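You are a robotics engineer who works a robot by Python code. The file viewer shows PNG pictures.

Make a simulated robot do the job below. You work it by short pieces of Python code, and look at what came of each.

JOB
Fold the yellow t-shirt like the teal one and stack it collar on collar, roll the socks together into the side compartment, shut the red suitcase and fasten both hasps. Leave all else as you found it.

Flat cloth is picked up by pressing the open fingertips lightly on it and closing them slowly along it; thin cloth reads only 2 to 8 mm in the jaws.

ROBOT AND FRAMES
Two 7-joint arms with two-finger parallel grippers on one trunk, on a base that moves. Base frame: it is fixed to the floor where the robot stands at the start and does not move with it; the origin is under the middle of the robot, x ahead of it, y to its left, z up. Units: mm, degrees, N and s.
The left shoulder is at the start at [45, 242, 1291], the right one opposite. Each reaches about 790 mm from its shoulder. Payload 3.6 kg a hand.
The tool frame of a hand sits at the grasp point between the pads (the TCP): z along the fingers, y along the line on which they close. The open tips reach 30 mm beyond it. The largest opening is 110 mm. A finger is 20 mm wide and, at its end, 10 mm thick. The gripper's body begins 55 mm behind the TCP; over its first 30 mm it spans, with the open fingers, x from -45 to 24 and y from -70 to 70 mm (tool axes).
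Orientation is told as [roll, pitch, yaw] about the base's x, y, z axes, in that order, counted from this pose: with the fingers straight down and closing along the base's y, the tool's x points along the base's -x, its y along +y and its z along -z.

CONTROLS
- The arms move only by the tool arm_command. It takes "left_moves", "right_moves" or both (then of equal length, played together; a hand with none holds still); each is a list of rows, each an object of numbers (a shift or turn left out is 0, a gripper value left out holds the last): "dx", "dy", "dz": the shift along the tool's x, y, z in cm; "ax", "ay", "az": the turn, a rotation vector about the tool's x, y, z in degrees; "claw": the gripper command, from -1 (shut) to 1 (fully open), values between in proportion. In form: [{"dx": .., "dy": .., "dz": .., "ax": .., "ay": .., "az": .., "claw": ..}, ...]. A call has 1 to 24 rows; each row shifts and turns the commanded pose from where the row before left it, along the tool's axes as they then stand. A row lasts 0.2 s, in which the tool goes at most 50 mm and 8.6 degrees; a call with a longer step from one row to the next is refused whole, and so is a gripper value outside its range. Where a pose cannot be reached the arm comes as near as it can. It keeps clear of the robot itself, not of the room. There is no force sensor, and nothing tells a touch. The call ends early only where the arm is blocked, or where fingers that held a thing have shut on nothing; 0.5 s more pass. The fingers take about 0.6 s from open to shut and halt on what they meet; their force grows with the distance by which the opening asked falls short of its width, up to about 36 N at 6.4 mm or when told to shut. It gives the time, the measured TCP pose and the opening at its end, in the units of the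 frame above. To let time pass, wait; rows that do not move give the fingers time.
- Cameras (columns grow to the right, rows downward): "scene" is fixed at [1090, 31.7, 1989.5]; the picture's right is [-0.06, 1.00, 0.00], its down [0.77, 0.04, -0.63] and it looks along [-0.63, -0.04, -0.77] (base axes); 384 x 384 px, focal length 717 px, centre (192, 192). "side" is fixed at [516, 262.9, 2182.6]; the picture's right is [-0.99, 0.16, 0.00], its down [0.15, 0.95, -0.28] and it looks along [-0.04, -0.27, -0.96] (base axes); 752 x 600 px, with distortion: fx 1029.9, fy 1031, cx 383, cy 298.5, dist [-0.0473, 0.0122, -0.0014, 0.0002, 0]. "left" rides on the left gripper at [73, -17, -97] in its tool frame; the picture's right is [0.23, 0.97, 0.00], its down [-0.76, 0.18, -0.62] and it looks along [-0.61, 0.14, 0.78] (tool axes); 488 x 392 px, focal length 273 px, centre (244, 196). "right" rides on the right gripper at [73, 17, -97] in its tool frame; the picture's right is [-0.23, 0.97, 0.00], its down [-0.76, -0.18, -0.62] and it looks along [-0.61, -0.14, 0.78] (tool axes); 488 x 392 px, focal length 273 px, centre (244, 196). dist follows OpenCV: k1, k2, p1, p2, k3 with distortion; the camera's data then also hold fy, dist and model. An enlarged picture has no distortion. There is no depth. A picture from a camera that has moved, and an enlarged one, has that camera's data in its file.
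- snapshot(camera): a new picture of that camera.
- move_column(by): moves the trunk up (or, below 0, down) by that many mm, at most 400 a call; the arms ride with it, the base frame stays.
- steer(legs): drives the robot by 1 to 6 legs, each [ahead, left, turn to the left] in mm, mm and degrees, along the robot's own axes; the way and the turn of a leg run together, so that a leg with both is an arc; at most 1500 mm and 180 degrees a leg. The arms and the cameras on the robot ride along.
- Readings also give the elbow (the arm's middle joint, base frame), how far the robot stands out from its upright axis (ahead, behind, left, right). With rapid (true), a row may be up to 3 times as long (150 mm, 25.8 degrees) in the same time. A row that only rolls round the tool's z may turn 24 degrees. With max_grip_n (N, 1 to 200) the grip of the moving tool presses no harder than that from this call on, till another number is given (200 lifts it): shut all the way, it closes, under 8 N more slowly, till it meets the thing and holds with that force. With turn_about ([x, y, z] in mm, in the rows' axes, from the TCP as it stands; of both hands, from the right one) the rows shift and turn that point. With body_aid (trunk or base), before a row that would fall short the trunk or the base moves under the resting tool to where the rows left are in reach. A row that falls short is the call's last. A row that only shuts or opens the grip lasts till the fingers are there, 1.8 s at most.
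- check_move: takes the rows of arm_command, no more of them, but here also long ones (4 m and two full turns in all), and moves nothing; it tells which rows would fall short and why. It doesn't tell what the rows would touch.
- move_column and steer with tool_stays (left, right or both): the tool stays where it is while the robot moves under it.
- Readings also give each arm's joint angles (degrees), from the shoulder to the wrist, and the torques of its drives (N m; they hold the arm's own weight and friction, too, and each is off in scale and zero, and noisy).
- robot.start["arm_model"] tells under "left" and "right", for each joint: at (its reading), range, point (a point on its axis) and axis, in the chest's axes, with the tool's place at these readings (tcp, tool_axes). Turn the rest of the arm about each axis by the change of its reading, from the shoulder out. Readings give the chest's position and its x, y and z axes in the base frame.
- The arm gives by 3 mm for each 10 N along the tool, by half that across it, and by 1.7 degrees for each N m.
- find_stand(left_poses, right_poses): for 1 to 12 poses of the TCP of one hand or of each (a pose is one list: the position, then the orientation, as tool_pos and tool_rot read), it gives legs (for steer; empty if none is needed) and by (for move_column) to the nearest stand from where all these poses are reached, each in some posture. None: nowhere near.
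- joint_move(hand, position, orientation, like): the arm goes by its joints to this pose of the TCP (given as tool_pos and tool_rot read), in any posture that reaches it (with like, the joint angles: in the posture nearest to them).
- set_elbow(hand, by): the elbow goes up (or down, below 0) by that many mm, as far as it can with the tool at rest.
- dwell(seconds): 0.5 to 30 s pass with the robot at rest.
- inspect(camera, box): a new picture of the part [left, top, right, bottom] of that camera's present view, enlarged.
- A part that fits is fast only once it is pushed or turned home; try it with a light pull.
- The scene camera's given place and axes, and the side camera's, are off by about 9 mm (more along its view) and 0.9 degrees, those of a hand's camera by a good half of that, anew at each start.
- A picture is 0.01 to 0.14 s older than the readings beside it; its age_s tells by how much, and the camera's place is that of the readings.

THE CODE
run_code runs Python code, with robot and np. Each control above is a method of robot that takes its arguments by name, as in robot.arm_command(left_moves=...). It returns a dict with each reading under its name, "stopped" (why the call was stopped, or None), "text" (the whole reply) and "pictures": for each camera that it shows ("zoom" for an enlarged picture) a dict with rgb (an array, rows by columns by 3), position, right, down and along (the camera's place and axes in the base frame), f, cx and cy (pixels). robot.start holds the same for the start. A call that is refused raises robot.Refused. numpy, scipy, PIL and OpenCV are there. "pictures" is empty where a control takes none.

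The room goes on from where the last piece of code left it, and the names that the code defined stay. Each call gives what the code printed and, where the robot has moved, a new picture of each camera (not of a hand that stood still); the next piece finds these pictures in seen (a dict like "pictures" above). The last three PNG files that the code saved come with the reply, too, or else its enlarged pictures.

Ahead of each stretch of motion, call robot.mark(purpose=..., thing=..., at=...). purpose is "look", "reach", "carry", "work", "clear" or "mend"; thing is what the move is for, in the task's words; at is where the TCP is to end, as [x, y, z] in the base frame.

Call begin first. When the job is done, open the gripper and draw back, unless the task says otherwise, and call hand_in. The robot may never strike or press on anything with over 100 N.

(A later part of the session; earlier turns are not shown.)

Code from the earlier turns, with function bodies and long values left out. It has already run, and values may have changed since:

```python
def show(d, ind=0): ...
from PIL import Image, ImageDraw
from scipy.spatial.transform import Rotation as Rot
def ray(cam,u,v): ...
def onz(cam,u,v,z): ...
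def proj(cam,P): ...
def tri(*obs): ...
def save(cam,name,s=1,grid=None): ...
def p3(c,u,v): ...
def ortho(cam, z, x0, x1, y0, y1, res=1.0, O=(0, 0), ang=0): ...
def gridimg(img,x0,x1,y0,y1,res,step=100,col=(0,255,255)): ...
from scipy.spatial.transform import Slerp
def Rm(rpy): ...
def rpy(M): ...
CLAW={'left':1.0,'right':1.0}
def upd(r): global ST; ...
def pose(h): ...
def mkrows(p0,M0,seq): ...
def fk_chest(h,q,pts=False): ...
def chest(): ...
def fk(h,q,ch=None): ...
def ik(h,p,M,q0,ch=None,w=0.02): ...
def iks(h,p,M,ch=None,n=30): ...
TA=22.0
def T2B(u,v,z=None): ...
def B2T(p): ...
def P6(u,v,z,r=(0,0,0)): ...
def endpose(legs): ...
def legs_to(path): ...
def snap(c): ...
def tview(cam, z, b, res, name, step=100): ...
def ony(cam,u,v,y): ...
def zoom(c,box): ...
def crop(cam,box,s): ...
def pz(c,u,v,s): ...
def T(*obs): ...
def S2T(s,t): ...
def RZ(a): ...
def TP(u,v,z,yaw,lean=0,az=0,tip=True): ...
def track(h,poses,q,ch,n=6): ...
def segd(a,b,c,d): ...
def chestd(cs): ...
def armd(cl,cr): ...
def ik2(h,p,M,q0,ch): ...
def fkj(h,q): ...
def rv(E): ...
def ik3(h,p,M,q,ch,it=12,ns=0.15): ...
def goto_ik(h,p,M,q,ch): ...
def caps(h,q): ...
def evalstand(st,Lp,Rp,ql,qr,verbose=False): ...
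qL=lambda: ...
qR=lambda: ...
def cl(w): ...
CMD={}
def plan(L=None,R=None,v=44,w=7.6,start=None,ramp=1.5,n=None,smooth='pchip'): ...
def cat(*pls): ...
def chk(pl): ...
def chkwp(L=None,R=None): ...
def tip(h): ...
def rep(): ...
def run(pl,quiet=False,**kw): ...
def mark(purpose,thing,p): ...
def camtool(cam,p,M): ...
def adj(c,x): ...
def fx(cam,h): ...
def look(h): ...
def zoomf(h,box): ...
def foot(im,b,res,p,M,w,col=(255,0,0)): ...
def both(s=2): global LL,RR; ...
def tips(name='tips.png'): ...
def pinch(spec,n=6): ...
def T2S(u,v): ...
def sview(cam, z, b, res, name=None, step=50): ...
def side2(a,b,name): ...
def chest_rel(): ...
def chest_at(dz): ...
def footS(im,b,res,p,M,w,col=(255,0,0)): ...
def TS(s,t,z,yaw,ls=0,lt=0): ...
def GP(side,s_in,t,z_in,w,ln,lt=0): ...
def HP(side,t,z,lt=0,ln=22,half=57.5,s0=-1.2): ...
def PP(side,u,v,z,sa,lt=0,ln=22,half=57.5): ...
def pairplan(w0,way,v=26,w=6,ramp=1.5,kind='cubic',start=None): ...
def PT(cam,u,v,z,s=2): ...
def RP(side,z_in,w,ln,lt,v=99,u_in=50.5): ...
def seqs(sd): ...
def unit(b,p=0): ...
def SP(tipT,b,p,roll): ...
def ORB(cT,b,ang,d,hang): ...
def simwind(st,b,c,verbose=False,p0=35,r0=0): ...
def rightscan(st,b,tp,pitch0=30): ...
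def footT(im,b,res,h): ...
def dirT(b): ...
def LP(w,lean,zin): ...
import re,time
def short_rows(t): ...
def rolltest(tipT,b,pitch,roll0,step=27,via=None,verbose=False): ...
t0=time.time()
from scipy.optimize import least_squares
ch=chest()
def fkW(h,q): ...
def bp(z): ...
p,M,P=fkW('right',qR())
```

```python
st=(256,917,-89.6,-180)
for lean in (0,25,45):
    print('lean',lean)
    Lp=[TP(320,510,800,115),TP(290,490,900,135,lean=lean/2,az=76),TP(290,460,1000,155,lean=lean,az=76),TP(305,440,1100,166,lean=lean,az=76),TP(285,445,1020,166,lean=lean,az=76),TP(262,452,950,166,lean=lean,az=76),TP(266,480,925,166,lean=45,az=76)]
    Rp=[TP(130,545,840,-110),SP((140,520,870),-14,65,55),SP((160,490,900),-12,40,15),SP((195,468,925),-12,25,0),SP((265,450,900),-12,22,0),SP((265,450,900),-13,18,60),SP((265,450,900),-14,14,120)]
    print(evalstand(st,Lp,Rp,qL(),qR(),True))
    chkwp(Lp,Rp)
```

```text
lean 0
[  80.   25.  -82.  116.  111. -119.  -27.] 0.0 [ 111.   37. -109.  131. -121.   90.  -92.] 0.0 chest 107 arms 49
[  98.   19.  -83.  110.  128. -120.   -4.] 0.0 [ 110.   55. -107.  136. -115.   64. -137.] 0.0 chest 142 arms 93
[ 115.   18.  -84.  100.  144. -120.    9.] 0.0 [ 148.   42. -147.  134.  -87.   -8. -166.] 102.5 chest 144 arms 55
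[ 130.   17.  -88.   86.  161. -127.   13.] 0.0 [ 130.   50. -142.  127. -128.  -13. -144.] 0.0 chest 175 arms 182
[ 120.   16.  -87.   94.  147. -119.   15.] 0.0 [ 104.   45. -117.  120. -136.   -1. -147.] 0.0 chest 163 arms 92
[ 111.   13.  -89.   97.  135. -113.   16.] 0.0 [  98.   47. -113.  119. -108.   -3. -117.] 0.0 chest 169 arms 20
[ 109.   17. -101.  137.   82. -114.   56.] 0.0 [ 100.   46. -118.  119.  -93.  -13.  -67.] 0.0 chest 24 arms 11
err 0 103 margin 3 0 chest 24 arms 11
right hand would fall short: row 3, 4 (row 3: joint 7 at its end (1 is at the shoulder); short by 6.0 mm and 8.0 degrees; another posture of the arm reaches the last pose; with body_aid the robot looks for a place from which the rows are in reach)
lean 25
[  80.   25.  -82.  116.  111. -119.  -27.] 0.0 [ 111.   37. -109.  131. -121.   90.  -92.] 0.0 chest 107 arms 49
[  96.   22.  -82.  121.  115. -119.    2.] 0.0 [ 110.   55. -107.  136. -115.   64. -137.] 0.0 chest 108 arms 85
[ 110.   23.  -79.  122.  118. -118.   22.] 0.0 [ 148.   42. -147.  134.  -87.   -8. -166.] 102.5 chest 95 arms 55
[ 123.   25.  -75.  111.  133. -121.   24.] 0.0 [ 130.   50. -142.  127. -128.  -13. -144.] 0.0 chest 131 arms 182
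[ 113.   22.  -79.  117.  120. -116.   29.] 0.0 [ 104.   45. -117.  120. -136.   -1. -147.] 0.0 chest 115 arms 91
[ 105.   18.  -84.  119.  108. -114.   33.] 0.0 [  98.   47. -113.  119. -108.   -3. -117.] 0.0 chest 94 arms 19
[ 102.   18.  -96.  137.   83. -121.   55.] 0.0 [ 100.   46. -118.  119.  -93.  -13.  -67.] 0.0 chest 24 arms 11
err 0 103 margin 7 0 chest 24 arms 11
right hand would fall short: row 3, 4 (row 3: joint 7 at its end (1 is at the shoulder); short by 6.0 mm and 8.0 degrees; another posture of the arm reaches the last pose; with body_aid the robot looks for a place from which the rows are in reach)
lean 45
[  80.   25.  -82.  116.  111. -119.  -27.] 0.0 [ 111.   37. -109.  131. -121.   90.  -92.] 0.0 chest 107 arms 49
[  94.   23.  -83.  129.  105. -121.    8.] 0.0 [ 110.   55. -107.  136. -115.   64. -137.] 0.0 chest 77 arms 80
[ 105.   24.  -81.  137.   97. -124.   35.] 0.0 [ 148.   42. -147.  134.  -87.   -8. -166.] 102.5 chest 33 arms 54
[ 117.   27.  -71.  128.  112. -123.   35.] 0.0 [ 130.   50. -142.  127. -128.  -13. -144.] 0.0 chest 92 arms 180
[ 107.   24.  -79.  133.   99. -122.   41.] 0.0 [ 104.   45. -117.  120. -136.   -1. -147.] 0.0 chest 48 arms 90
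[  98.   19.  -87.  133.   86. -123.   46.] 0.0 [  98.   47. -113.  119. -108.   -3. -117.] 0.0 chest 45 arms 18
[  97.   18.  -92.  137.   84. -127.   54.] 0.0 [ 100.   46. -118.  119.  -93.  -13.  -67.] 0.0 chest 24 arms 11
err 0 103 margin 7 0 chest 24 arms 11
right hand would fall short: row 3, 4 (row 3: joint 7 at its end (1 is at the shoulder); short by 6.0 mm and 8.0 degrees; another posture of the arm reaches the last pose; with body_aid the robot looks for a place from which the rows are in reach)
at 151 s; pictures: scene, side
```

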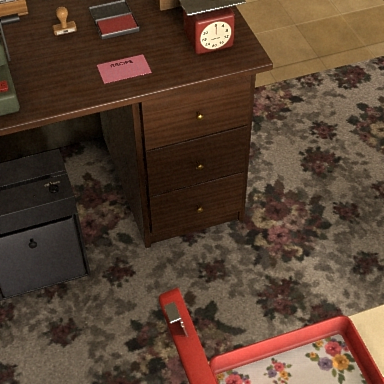

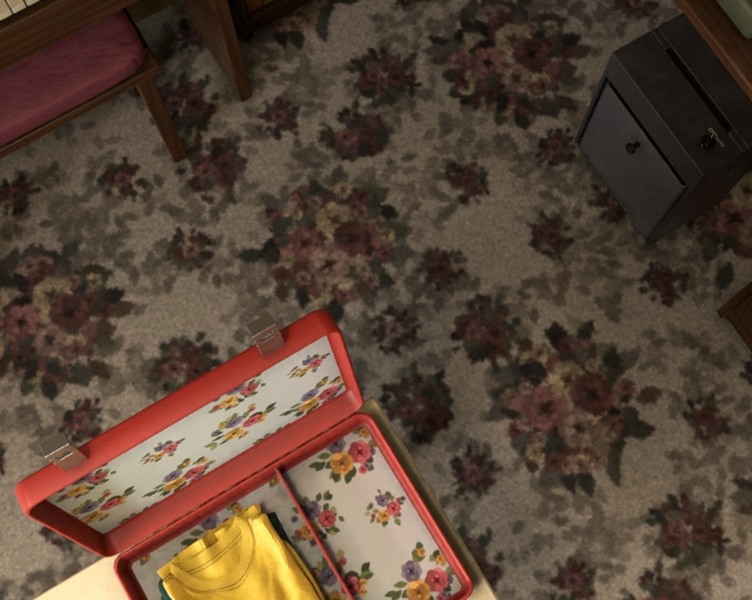

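```python
Lp=[TP(324,511,800,112,lean=5,az=20),TP(288,495,900,130,lean=5,az=76),TP(280,468,1000,152,lean=12,az=76),TP(298,442,1095,166,lean=18,az=76)]
pe,Me=SP((180,470,925),-15,22,8); p0,M0=CMD['right']
sl=Slerp([0,1],Rot.from_matrix([M0,Me]))
Rp=[]
for t,tp in ((0.1,(128,545,835)),(0.42,(125,515,885)),(0.75,(150,487,915)),(1,(180,470,925))):
    M=sl(t).as_matrix(); Rp.append((T2B(*tp)-30*M[:,2],M,40+t*30))
print(evalstand(st,Lp,[a[:2] for a in Rp],qL(),qR(),True))
pl=plan(Lp,Rp,v=[22,32,32,30],start=CMD,ramp=2.5,smooth='cubic'); chk(pl)
```

```text
[  76.   29.  -79.  119.  106. -116.  -33.] 0.0 [ 109.   41. -110.  138. -131.   87.  -81.] 0.0 chest 100 arms 68
[  97.   20.  -82.  115.  123. -120.   -5.] 0.0 [ 114.   57. -111.  144. -136.   66. -107.] 13.5 chest 123 arms 82
[ 113.   19.  -81.  111.  132. -118.   14.] 0.0 [ 110.   69. -114.  142. -136.   31. -133.] 0.0 chest 132 arms 129
[ 126.   22.  -79.  105.  139. -119.   21.] 0.0 [ 126.   57. -140.  129. -126.  -13. -142.] 0.0 chest 138 arms 183
err 0 14 margin 25 0 chest 100 arms 68
19 rows: right hand would fall short: row 6, 7, 8, 9, 10 (row 6: joint 4 at its end (1 is at the shoulder); short by 4.0 mm and 3.0 degrees; another posture of the arm reaches the last pose; with body_aid the robot looks for a place from which the rows are in reach)
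at 151 s; pictures: scene, side
```

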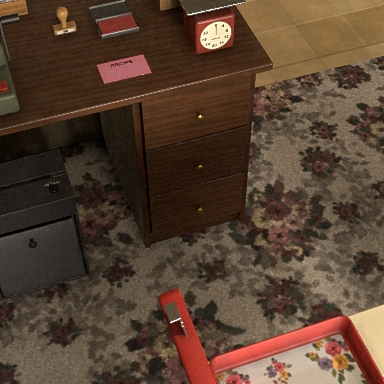

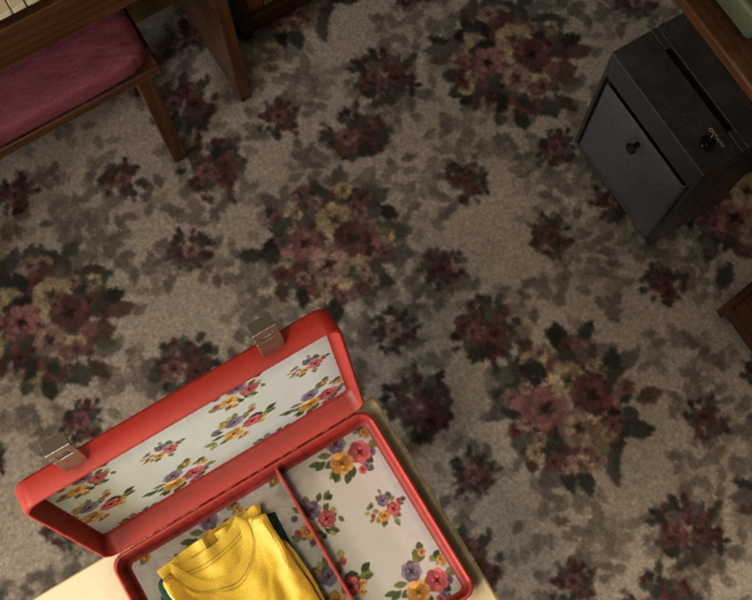

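```python
Lp=[TP(324,510,800,112,lean=5,az=20),TP(288,490,900,130,lean=5,az=76),TP(280,455,1000,150,lean=12,az=74),TP(298,421,1095,164,lean=18,az=74)]
pe,Me=SP((180,454,925),-17,22,8); p0,M0=CMD['right']
sl=Slerp([0,1],Rot.from_matrix([M0,Me]))
Rp=[]
for t,tp in ((0.08,(130,525,828)),(0.40,(128,475,875)),(0.75,(152,460,910)),(1,(180,454,925))):
    M=sl(t).as_matrix(); Rp.append((T2B(*tp)-30*M[:,2],M,40+t*30))
print(evalstand(st,Lp,[a[:2] for a in Rp],qL(),qR(),True))
pl=plan(Lp,Rp,v=[24,32,32,30],start=CMD,ramp=2.5,smooth='cubic'); chk(pl)
for b in (-14,-17,-20):
    print(b,[rolltest((265,430,900),b,pitch,5,step=29,via=[a[:2] for a in Rp[1:]]) for pitch in (8,12,16,20)])
```

```text
[  76.   29.  -79.  119.  106. -116.  -34.] 0.0 [ 108.   39. -109.  132. -129.   87.  -83.] 0.0 chest 123 arms 58
[  97.   20.  -82.  114.  123. -120.   -6.] 0.0 [ 113.   54. -112.  139. -138.   66. -105.] 0.0 chest 132 arms 66
[ 112.   19.  -80.  109.  131. -119.   10.] 0.0 [ 110.   65. -114.  137. -136.   30. -131.] 0.0 chest 145 arms 129
[ 123.   21.  -78.  100.  138. -120.   16.] 0.0 [ 124.   57. -137.  127. -127.  -11. -140.] 0.0 chest 160 arms 184
err 0 0 margin 25 5 chest 123 arms 58
19 rows: every row is in reach
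-14 [' 319 ', ' 319 ', ' 348 ', ' 348 ']
-17 [' 348 ', ' 348 ', ' 435 ', ' 435 ']
-20 [' 406 ', ' 406 ', ' 406 ', ' 406 ']
at 151 s; pictures: scene, side
```

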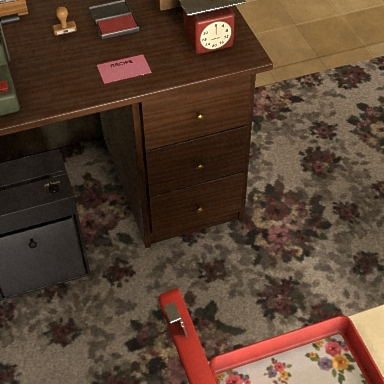

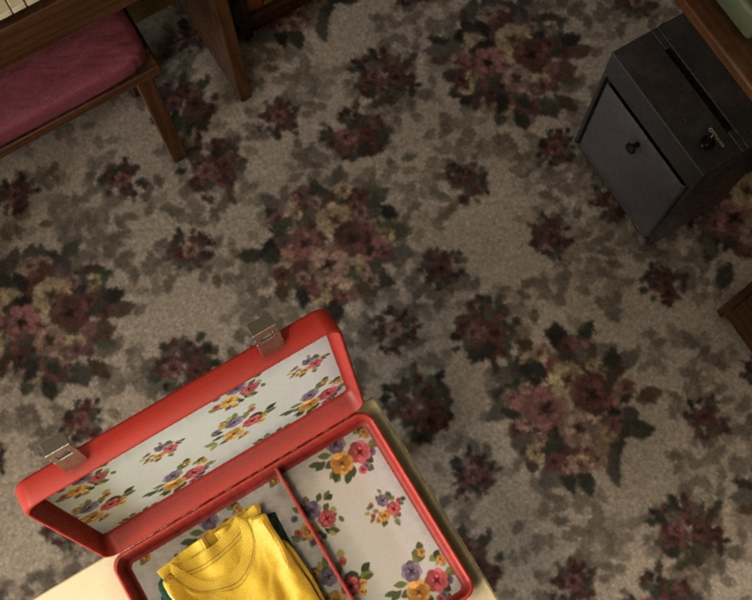

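```python
_run=run
def run(pl,quiet=False,**kw):
    for i in range(0,pl['n'],24):
        r=upd(robot.arm_command(**{h+'_moves':r_[i:i+24] for h,r_ in pl['rows'].items()},**kw))
        extra=[l for l in r['text'].split('\n') if not l.startswith(('left_','right_','trunk','robot x','stands','chest','clock','left joints allow','right joints allow'))]
        if r['stopped'] or extra: print('!!',r['stopped'],extra)
        if r['stopped']: break
    CMD.update(pl['end']); CLAW.update(pl['claw'])
    if not quiet: rep()
    return r
mark('work','socks',Lp[-1][0])
r=run(pl); both(); print([l for l in r['text'].split('\n') if 'allow' in l])
```

```text
left tip [ 298.1  421.4 1095.5] rot [ 17.9   0.2 163.8] w 6.1 q [ 124   23  -79  102  138 -119   15] err [-0.1  0.3  0.5]
right tip [179.7 454.9 925.8] rot [ 19.4 -66.8 -37.9] w 69.4 q [ 122   56 -136  127 -124  -10 -144] err [-0.6  0.7  0.7]
["left joints allow a turn about the tool's z of: [220.0, -200.0]", "right joints allow a turn about the tool's z of: [330.0, -60.0]"]
at 155 s; pictures: scene, right, left, side, both.png
```

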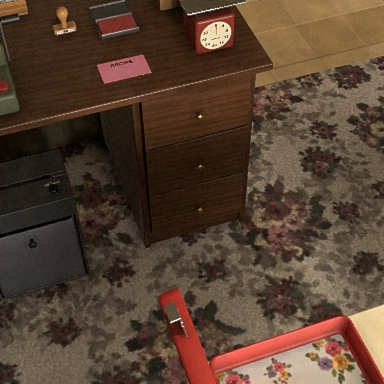

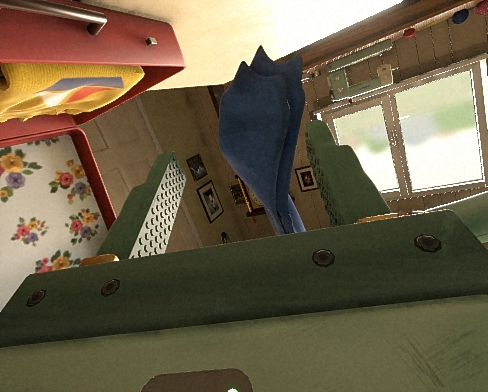

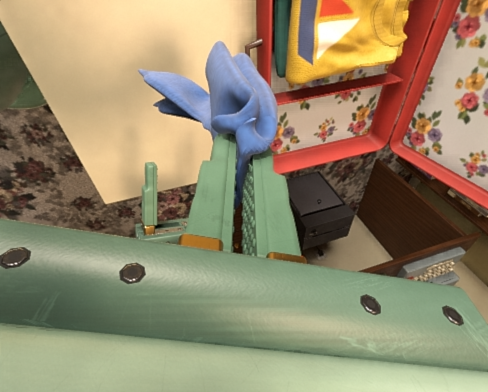

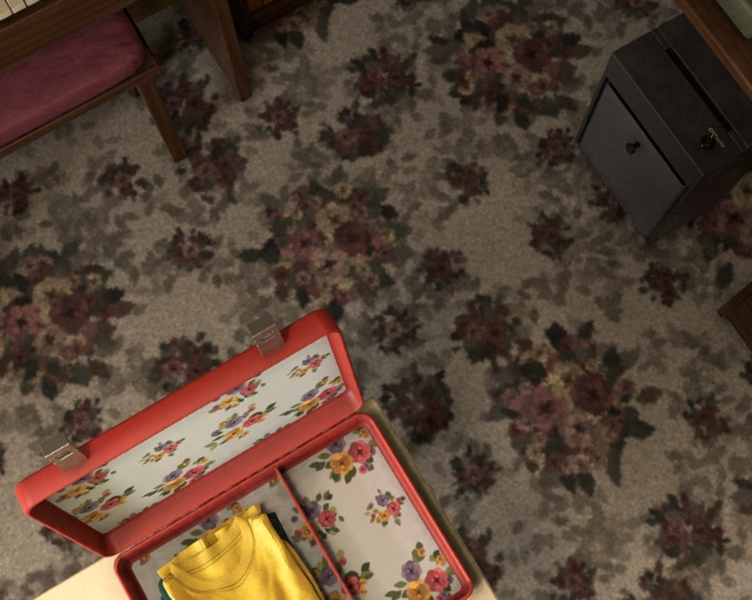

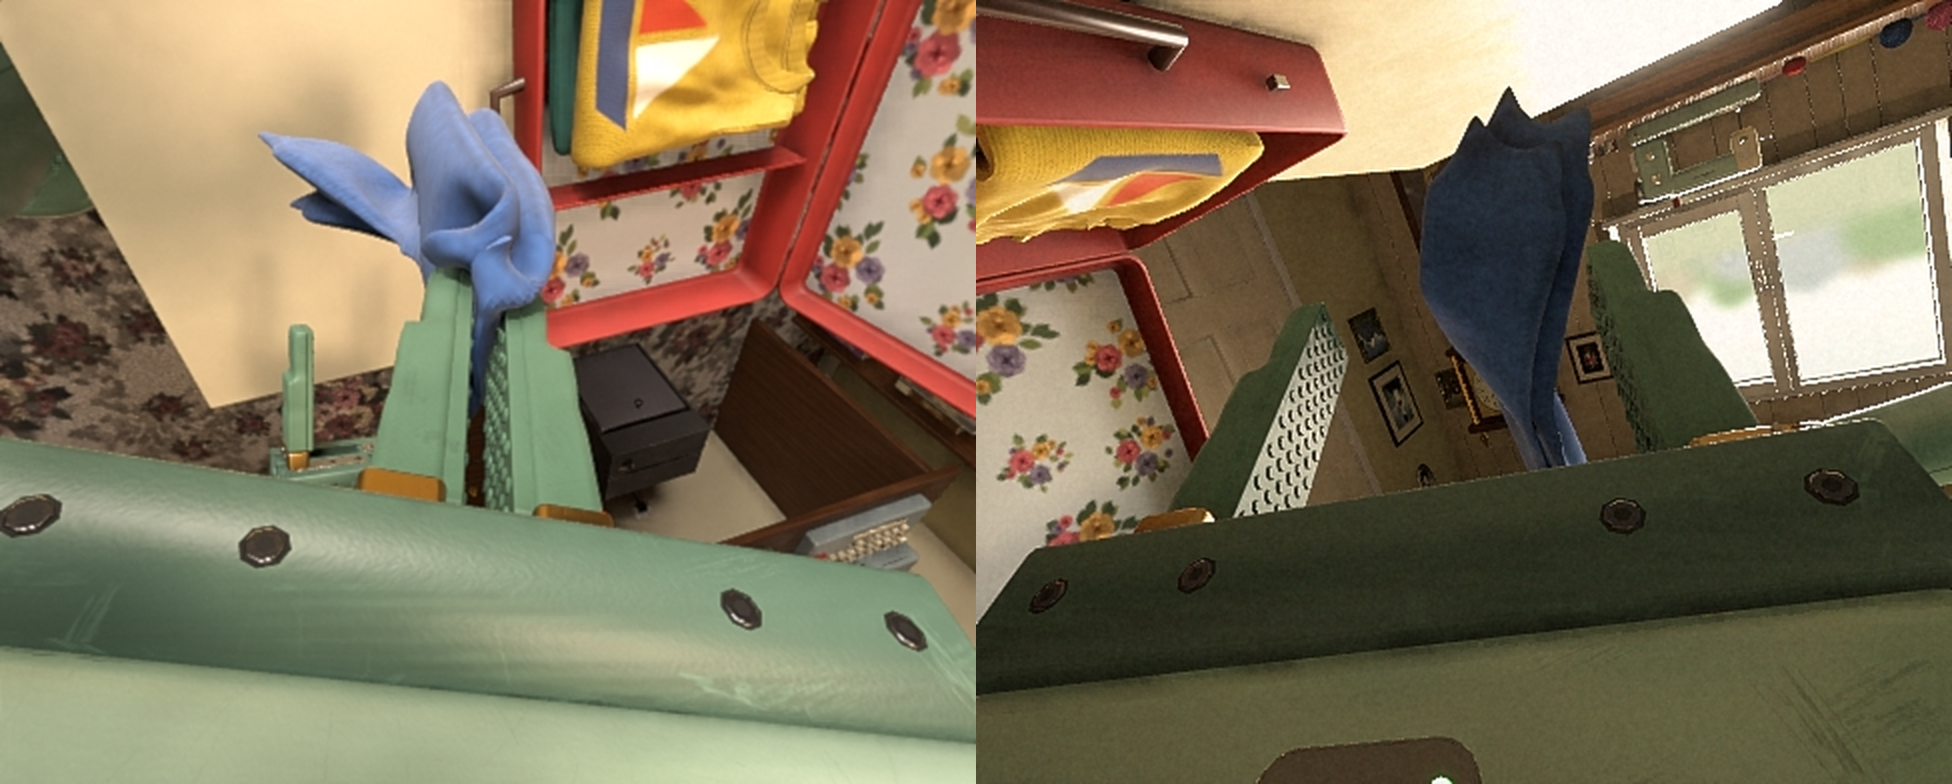

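```python
zl=zoomf('left',(120,25,300,170)); zr=zoomf('right',(160,30,400,240))
W=Image.new('RGB',(1952,784))
for i,c in enumerate((zl,zr)):
    im=Image.fromarray(c['rgb']).resize((976,784),Image.LANCZOS)
    if i==1: im=Image.fromarray((255*(np.asarray(im)/255.)**0.6).astype(np.uint8))
    W.paste(im,(976*i,0))
W.save('z.png')
print(B2T(zl['position']),B2T(zr['position']))
```

```text
[ 378.9  453.3 1208.9] [ 49.7 523.5 908.9]
at 158 s; pictures: z.png
```

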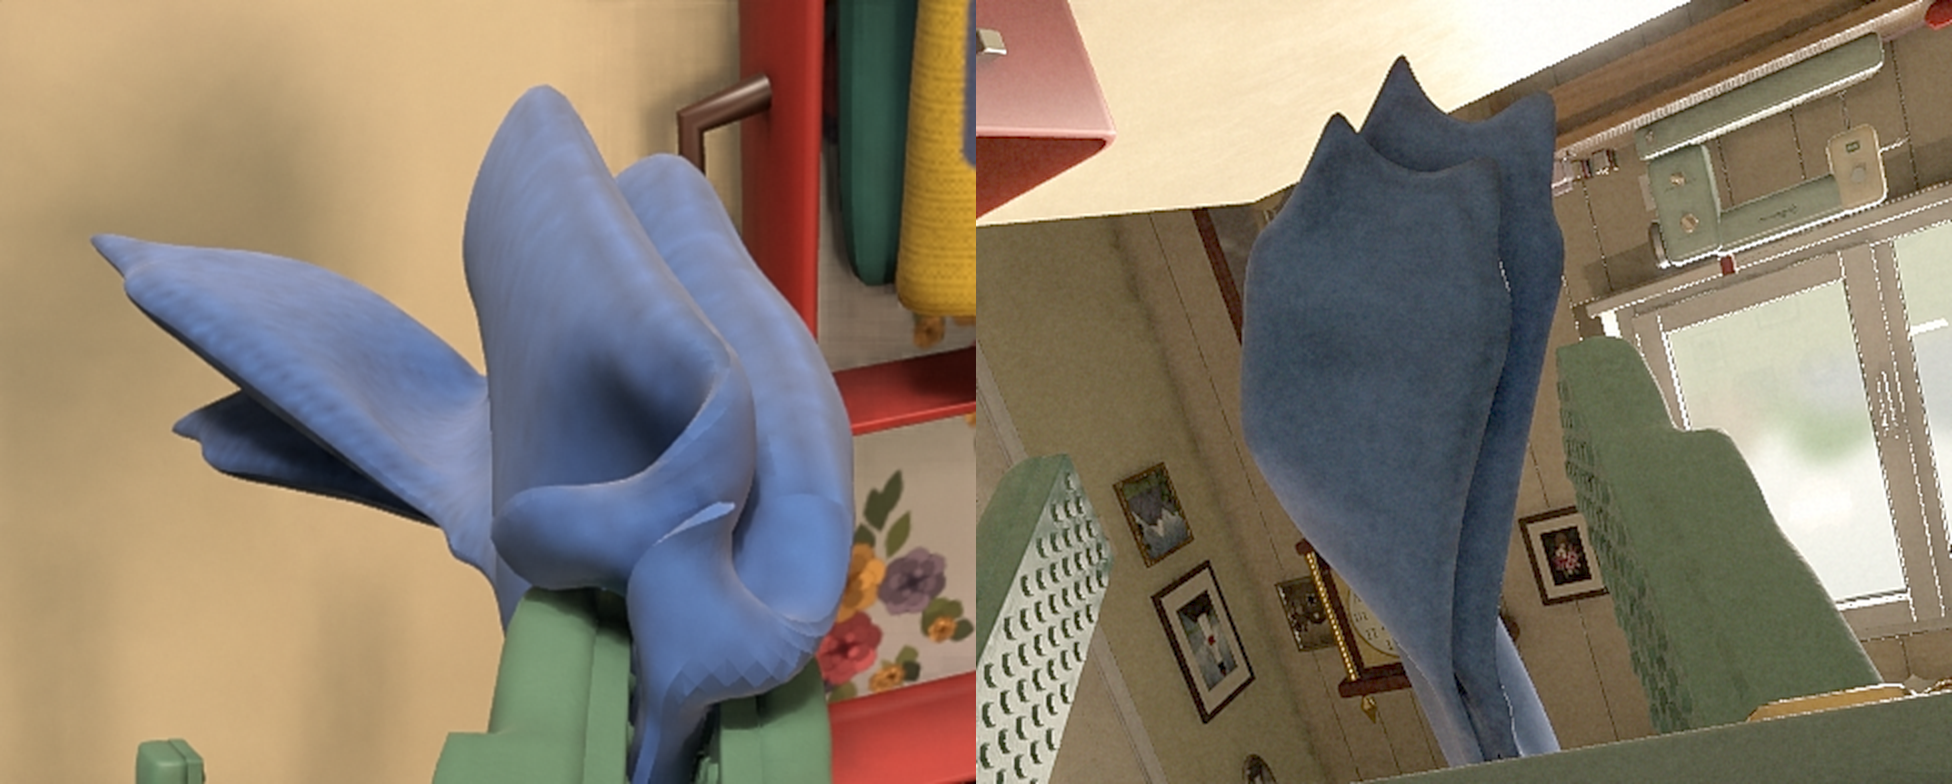

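```python
Lpts={'B1':(95,240),'A1':(175,428),'Bsh':(126,288),'Ash':(205,462),'heelB':(540,88),'heelA':(670,155)}
Rpts={'B_l':(424,58),'B_r':(569,97),'A_l':(364,115),'A_r':(509,160),'Bsh_r':(586,250),'Ash_r':(530,280),'Ash_l':(280,245)}
for a,pa in Lpts.items():
    if a.startswith('heel'): continue
    for b,pb in Rpts.items():
        P,e=T(pz(zl,*pa,2),pz(zr,*pb,2))
        if np.max(e)<9: print(a,b,P,e)
```

```text
B1 B_r [281.3 475.2 878.4] [1.8, 1.8]
B1 A_r [281.5 467.6 885.1] [5.7, 5.7]
B1 Bsh_r [289.5 471.  908. ] [0.7, 0.7]
B1 Ash_r [288.2 464.6 909.8] [7.3, 7.3]
A1 B_l [236.1 467.  869.1] [2.3, 2.3]
A1 B_r [244.5 476.3 883.4] [8.0, 8.0]
A1 A_l [235.1 460.8 873. ] [8.7, 8.7]
A1 A_r [245.5 469.6 888.8] [1.5, 1.5]
A1 Bsh_r [254.6 472.6 908.4] [5.4, 5.4]
A1 Ash_r [253.8 466.8 909.8] [0.3, 0.3]
Bsh B_l [263.8 463.9 863.3] [7.6, 7.6]
Bsh B_r [272.3 474.5 879.6] [4.3, 4.3]
Bsh A_r [272.7 467.  886. ] [3.0, 3.0]
Bsh Bsh_r [281.1 470.5 908.1] [1.7, 1.7]
Bsh Ash_r [279.9 464.1 909.7] [4.7, 4.7]
Ash B_l [228.9 465.8 870.7] [1.1, 1.1]
Ash A_l [228.1 459.7 874.3] [5.2, 5.2]
Ash A_r [238.3 468.4 889.7] [4.6, 4.6]
Ash Bsh_r [247.5 471.3 908.7] [8.2, 8.2]
Ash Ash_r [246.9 465.8 910. ] [2.6, 2.6]
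at 158 s; pictures: none, as the robot has not moved
```

```python
def dens(pl_,n=60):
    a=np.array(pl_,float); d=np.r_[0,np.cumsum(np.linalg.norm(np.diff(a,axis=0),axis=1))]; s=np.linspace(0,d[-1],n)
    return np.c_[np.interp(s,d,a[:,0]),np.interp(s,d,a[:,1])]
def match(lp,rpl,cl_=None,cr_=None):
    cl_=cl_ or zl; cr_=cr_ or zr
    for a in lp:
        res=[T(pz(cl_,*a,2),pz(cr_,*b,2)) for b in dens(rpl,120)]
        e=np.array([np.max(x[1]) for x in res]); idx=[i for i in range(len(e)) if e[i]<=e[max(i-1,0)] and e[i]<=e[min(i+1,len(e)-1)] and e[i]<4]
        print(a,[(tuple(res[i][0].round()),e[i]) for i in idx][:3])
Ain=[(509,160),(522,200),(530,280),(505,440),(480,560),(478,690),(505,760)]
Bin=[(569,97),(575,200),(586,250),(555,440),(530,560),(520,680),(540,750)]
Aout=[(364,115),(320,185),(280,245),(268,350),(272,440),(340,530),(420,630),(480,760)]
print('lower-left edge of the big foot vs Bin'); match([(95,240),(126,288),(240,385),(340,455),(440,525),(490,585)],Bin)
print('lower edge of the small foot vs Ain'); match([(175,428),(205,462),(300,492),(435,525)],Ain)
print('top edge of big foot vs Aout'); match([(180,247),(300,258),(400,310),(480,378)],Aout)
for nm,pt in (('heelB',(540,88)),('heelA',(670,155)),('top',(300,258)),('top2',(480,378))):
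    print(nm,[tuple(np.round(PT(zl,*pt,z))) for z in (900,930,960,990,1020)])
```

```text
lower-left edge of the big foot vs Bin
(95, 240) [((np.float64(286.0), np.float64(473.0), np.float64(894.0)), np.float64(0.1)), ((np.float64(286.0), np.float64(472.0), np.float64(895.0)), np.float64(0.1)), ((np.float64(287.0), np.float64(472.0), np.float64(899.0)), np.float64(0.4))]
(126, 288) [((np.float64(278.0), np.float64(471.0), np.float64(899.0)), np.float64(2.0)), ((np.float64(279.0), np.float64(471.0), np.float64(900.0)), np.float64(2.0)), ((np.float64(280.0), np.float64(471.0), np.float64(903.0)), np.float64(1.9))]
(240, 385) [((np.float64(276.0), np.float64(453.0), np.float64(950.0)), np.float64(0.1))]
(340, 455) [((np.float64(273.0), np.float64(440.0), np.float64(976.0)), np.float64(0.1))]
(440, 525) [((np.float64(274.0), np.float64(430.0), np.float64(1008.0)), np.float64(0.0))]
(490, 585) [((np.float64(272.0), np.float64(428.0), np.float64(1021.0)), np.float64(2.5))]
lower edge of the small foot vs Ain
(175, 428) [((np.float64(246.0), np.float64(470.0), np.float64(889.0)), np.float64(1.5)), ((np.float64(246.0), np.float64(470.0), np.float64(890.0)), np.float64(1.5)), ((np.float64(246.0), np.float64(470.0), np.float64(890.0)), np.float64(1.5))]
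(205, 462) [((np.float64(250.0), np.float64(463.0), np.float64(918.0)), np.float64(0.1))]
(300, 492) [((np.float64(254.0), np.float64(447.0), np.float64(947.0)), np.float64(0.1))]
(435, 525) [((np.float64(262.0), np.float64(428.0), np.float64(984.0)), np.float64(0.2)), ((np.float64(262.0), np.float64(428.0), np.float64(986.0)), np.float64(0.2))]
top edge of big foot vs Aout
(180, 247) []
(300, 258) [((np.float64(269.0), np.float64(434.0), np.float64(869.0)), np.float64(0.1))]
(400, 310) [((np.float64(260.0), np.float64(416.0), np.float64(883.0)), np.float64(0.2))]
(480, 378) [((np.float64(253.0), np.float64(405.0), np.float64(908.0)), np.float64(0.0))]
heelB [(np.float64(303.0), np.float64(385.0), np.float64(900.0)), (np.float64(310.0), np.float64(391.0), np.float64(930.0)), (np.float64(317.0), np.float64(398.0), np.float64(960.0)), (np.float64(325.0), np.float64(405.0), np.float64(990.0)), (np.float64(332.0), np.float64(411.0), np.float64(1020.0))]
heelA [(np.float64(287.0), np.float64(359.0), np.float64(900.0)), (np.float64(296.0), np.float64(368.0), np.float64(930.0)), (np.float64(305.0), np.float64(377.0), np.float64(960.0)), (np.float64(314.0), np.float64(387.0), np.float64(990.0)), (np.float64(323.0), np.float64(396.0), np.float64(1020.0))]
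top [(np.float64(279.0), np.float64(436.0), np.float64(900.0)), (np.float64(288.0), np.float64(437.0), np.float64(930.0)), (np.float64(298.0), np.float64(439.0), np.float64(960.0)), (np.float64(308.0), np.float64(441.0), np.float64(990.0)), (np.float64(318.0), np.float64(443.0), np.float64(1020.0))]
top2 [(np.float64(249.0), np.float64(404.0), np.float64(900.0)), (np.float64(262.0), np.float64(409.0), np.float64(930.0)), (np.float64(274.0), np.float64(413.0), np.float64(960.0)), (np.float64(287.0), np.float64(418.0), np.float64(990.0)), (np.float64(300.0), np.float64(423.0), np.float64(1020.0))]
at 158 s; pictures: none, as the robot has not moved
```

```python
def rayT(cam,x,y,s=2):
    c,u,v=pz(cam,x,y,s); d=np.array(c['along'])+np.array(c['right'])*(u-c['cx'])/c['f']+np.array(c['down'])*(v-c['cy'])/c['f']; d/=np.linalg.norm(d)
    return B2T(np.array(c['position'])),RZ(-TA)@d
def atdist(cam,xy,P,D):
    o,d=rayT(cam,*xy); t=(P-o)@d; h=np.linalg.norm(o+t*d-P)
    out=[]
    if h<D:
        for s in (-1,1):
            Q=o+(t+s*np.sqrt(D*D-h*h))*d; e=Q-P; out.append((Q.round().tolist(),round(np.degrees(np.arctan2(e[1],e[0])))))
    return round(h),out
print('A corner',atdist(zr,(364,115),np.array([245.5,469.6,888.8]),38))
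print('A shoulder',atdist(zr,(280,245),np.array([251,466,910.]),61))
print('A mid',atdist(zr,(270,430),np.array([254,450,940.]),62))
print('B corner',atdist(zr,(424,58),np.array([281.3,475.2,878.4]),38))
```

```text
A corner (26, [([210.0, 461.0, 878.0], -167), ([261.0, 441.0, 868.0], -61)])
A shoulder (47, [([196.0, 448.0, 892.0], -162), ([264.0, 412.0, 884.0], -77)])
A mid (48, [([199.0, 433.0, 918.0], -163), ([266.0, 392.0, 922.0], -79)])
B corner (29, [([248.0, 461.0, 867.0], -156), ([294.0, 446.0, 857.0], -67)])
at 158 s; pictures: none, as the robot has not moved
```

```python
Lp=[TP(303,432,1095,219,lean=16,az=122)]
pe,Me=CMD['right']
Rp=[(pe,Me,90)]
print(evalstand(st,Lp,[a[:2] for a in Rp],qL(),qR(),True))
pl=plan(Lp,Rp,v=20,w=6,start=CMD,ramp=3); t=chk(pl)
if 'every row' in t:
    mark('work','socks',Lp[-1][0]); run(pl)
```

```text
[ 140.   14.  -99.   94.  150. -115.   63.] 0.0 [ 123.   57. -135.  127. -131.  -10. -137.] 0.0 chest 157 arms 184
err 0 0 margin 14 12 chest 157 arms 184
13 rows: every row is in reach
left tip [ 303.7  432.5 1094.9] rot [  16.    -2.1 -141. ] w 6.1 q [ 142   15 -100   96  149 -113   63] err [ 0.5  0.8 -0.1]
right tip [179.5 454.7 925.5] rot [ 19.4 -66.8 -37.9] w 90.3 q [ 122   56 -136  127 -124  -10 -144] err [-0.8  0.5  0.4]
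at 163 s; pictures: scene, right, left, side
```

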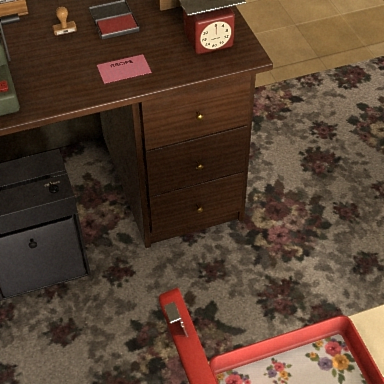

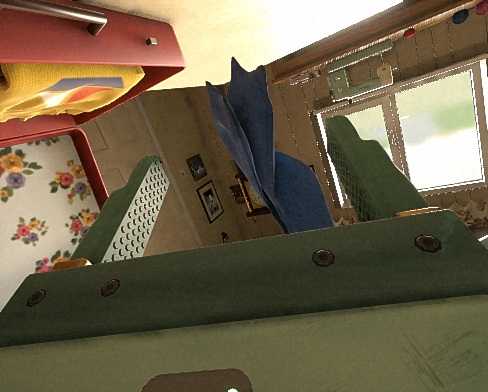

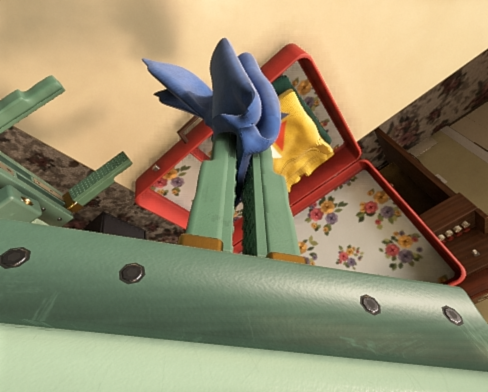

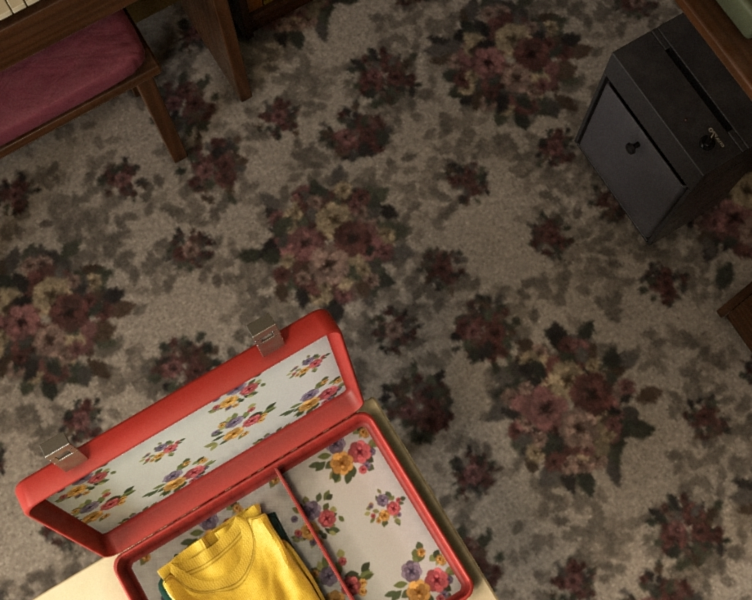

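```python
def zz(bl,br,gl=1.,gr=0.6,name='z.png'):
    global zl,zr
    zl=zoomf('left',bl); zr=zoomf('right',br)
    W=Image.new('RGB',(1952,784))
    for i,(c,g) in enumerate(((zl,gl),(zr,gr))):
        im=Image.fromarray(c['rgb']).resize((976,784),Image.LANCZOS)
        im=Image.fromarray((255*(np.asarray(im)/255.)**g).astype(np.uint8))
        W.paste(im,(976*i,0))
    W.save(name)
zz((120,25,300,170),(150,40,390,240))
```

```text
at 164 s; pictures: z.png
```

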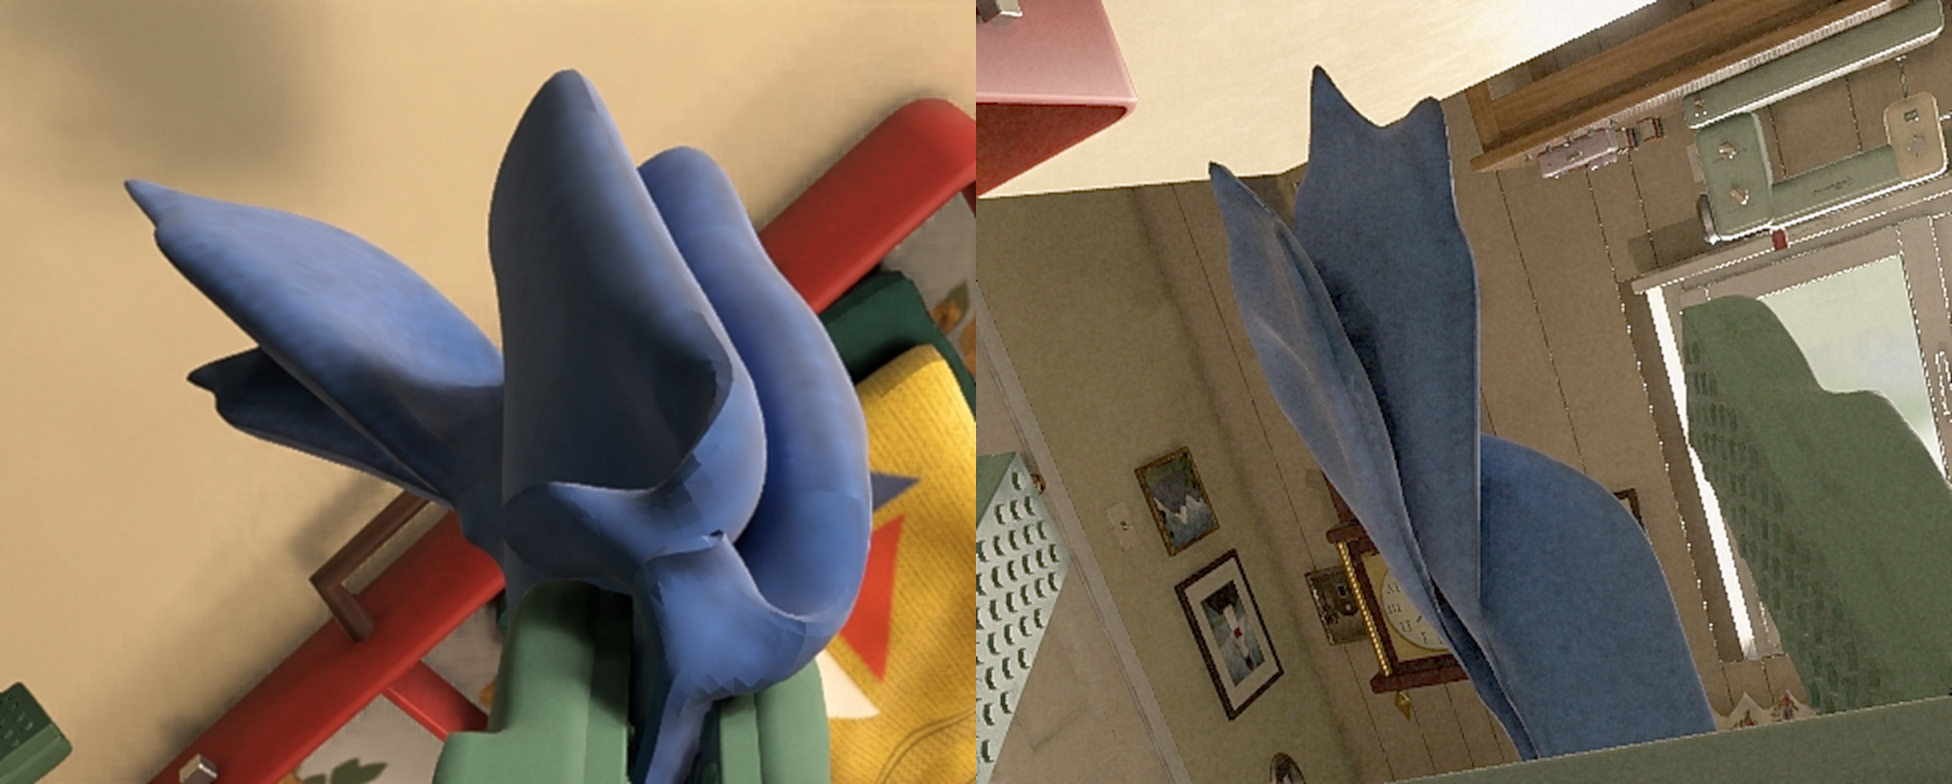

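```python
def match(lp,rpl,cl_=None,cr_=None):
    cl_=cl_ or zl; cr_=cr_ or zr
    for a in lp:
        res=[T(pz(cl_,*a,2),pz(cr_,*b,2)) for b in dens(rpl,120)]
        e=np.array([np.max(x[1]) for x in res]); i=int(np.argmin(e)); print(a,res[i][0].round().tolist(),e[i])
Bc=T(pz(zl,127,184,2),pz(zr,458,100,2)); Bs=T(pz(zl,157,233,2),pz(zr,497,265,2)); Ac=T(pz(zl,189,377,2),pz(zr,237,165,2)); As=T(pz(zl,218,414,2),pz(zr,253,265,2))
print('B corner',Bc,'B shoulder',Bs,'A corner',Ac,'A shoulder',As)
print('B outer corner',atdist(zr,(342,68),Bc[0],38))
match([(260,340),(350,425),(440,500)],[(497,265),(500,440),(503,600),(515,680),(560,760)])
match([(300,452),(380,480),(440,500)],[(253,265),(290,380),(350,485),(450,615),(535,755)])
print('heelB',[np.round(PT(zl,570,72,z)).tolist() for z in (940,960,980,1000)])
for b in [(600,470),(640,495),(668,530)]: print(T(pz(zl,570,72,2),pz(zr,*b,2)))
```

```text
B corner (array([253.4, 452.8, 877.7]), [2.1, 2.1]) B shoulder (array([257.6, 449.6, 907.5]), [1.8, 1.8]) A corner (array([231.1, 417.6, 875.4]), [1.3, 1.3]) A shoulder (array([233.8, 412.8, 891.9]), [0.6, 0.6])
B outer corner (21, [([216.0, 451.0, 872.0], -178), ([273.0, 426.0, 859.0], -53)])
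(260, 340) [266.0, 435.0, 950.0] 0.1
(350, 425) [272.0, 424.0, 976.0] 0.0
(440, 500) [280.0, 417.0, 1000.0] 0.1
(300, 452) [247.0, 405.0, 919.0] 0.1
(380, 480) [263.0, 404.0, 952.0] 0.0
(440, 500) [275.0, 407.0, 980.0] 0.0
heelB [[333.0, 428.0, 940.0], [333.0, 434.0, 960.0], [332.0, 441.0, 980.0], [332.0, 448.0, 1000.0]]
(array([332.4, 436.4, 966.6]), [0.3, 0.3])
(array([333.1, 442.3, 977.2]), [2.2, 2.2])
(array([333.1, 446.7, 988.8]), [2.7, 2.7])
at 164 s; pictures: none, as the robot has not moved
```

```python
ch=chest()
tipC=(279.,417.5,884.5)
pc,Mc=SP(tipC,-17,25,0)
qc,e,m=goto_ik('right',pc,Mc,qR(),ch); print(qc.round(),e)
def conepath(q0,tipT,ths,j6f,j3f,share,back=15):
    """joint-space winding about a fixed point `back` mm behind the tips; ths = total roll"""
    p,M,_=fkW('right',q0); X=p+(30-back)*M[:,2]; out=[]; x=[q0[0],q0[1],q0[3]]
    for th in ths:
        d5=share(th); q=lambda x:[x[0],x[1],j3f(th),x[2],q0[4]+d5,j6f(th),q0[6]+th-d5]
        def f(x):
            p,M,_=fkW('right',q(x)); return p+(30-back)*M[:,2]-X
        x=least_squares(f,x).x; p,M,_=fkW('right',q(x)); out.append((p,M,np.array(q(x))))
    return out
def test(path,pre=[]):
    rows=mkrows(*pose('right'),[(a[0],a[1],None) for a in pre+path])
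    return robot.check_move(right_moves=rows)['text']
ths=np.arange(1,23)*25.
for j6 in (qc[5],-8,-14,-20):
  for sh in (0.47,):
    path=conepath(qc,tipC,ths,lambda th:qc[5]+(j6-qc[5])*min(1,th/100),lambda th:qc[2]+(-115-qc[2])*min(1,th/400),lambda th:sh*th)
    print(round(j6),[tuple(np.round(bp(a[1][:,2])).astype(int).tolist()) for a in path[1::3]],path[-1][2].round())
    print('   ',test(path,[(pc,Mc)])[:200])
```

```text
[  98.   40. -110.  114. -138.    8. -147.] 2.132287741601752e-08
8 [(-15, 26), (-12, 27), (-10, 25), (-10, 22), (-11, 20), (-14, 18), (-16, 18)] [  99.   40. -115.  114.  120.    8.  144.]
    every row is in reach
-8 [(-15, 21), (-17, 16), (-19, 18), (-19, 22), (-18, 26), (-15, 29), (-13, 29)] [ 104.   38. -115.  111.  120.   -8.  144.]
    every row is in reach
-14 [(-15, 19), (-19, 12), (-21, 16), (-22, 22), (-21, 28), (-17, 33), (-12, 34)] [ 106.   36. -115.  109.  120.  -14.  144.]
    every row is in reach
-20 [(-15, 17), (-20, 8), (-24, 13), (-25, 21), (-24, 30), (-19, 37), (-12, 39)] [ 108.   34. -115.  108.  120.  -20.  144.]
    every row is in reach
at 164 s; pictures: scene, side
```

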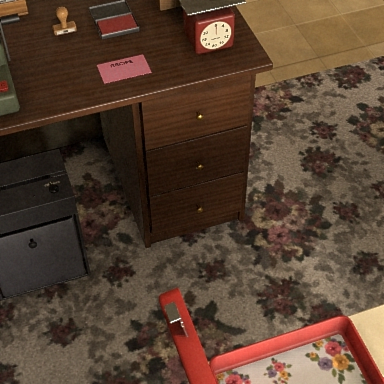

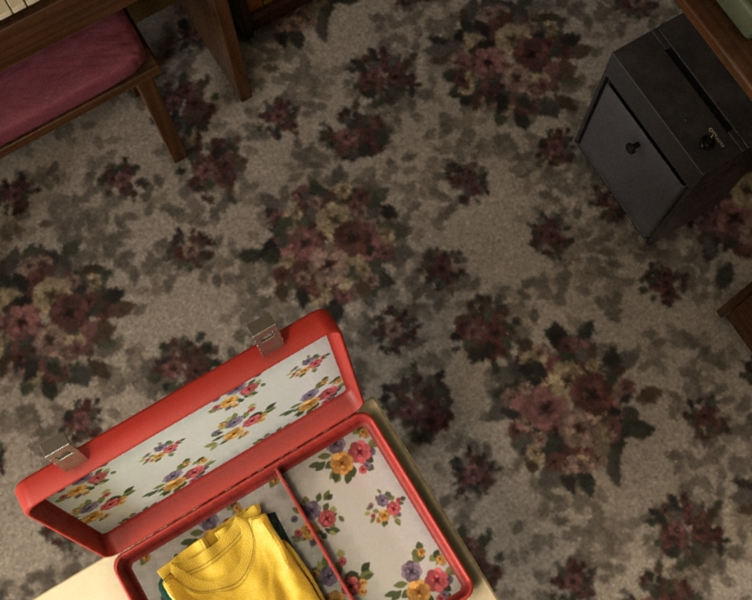

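```python
Rp=[(pc,Mc,84)]
pl=plan(None,Rp,v=28,start=CMD,ramp=2); t=chk(pl)
if 'every row' in t:
    mark('reach','socks',pc); run(pl); both(); zz((100,10,300,170),(110,40,380,250))
```

```text
7 rows: every row is in reach
left tip [ 303.7  432.8 1095. ] rot [  16.    -2.1 -141.1] w 6.1 q [ 142   15 -100   96  149 -113   63] err [ 0.3  1.1 -0. ]
right tip [279.2 417.6 885.2] rot [ -0.2 -65.3 -16.7] w 83.1 q [  96   41 -108  114 -131    9 -156] err [0.1 0.2 0.5]
at 166 s; pictures: scene, right, side, both.png, z.png
```

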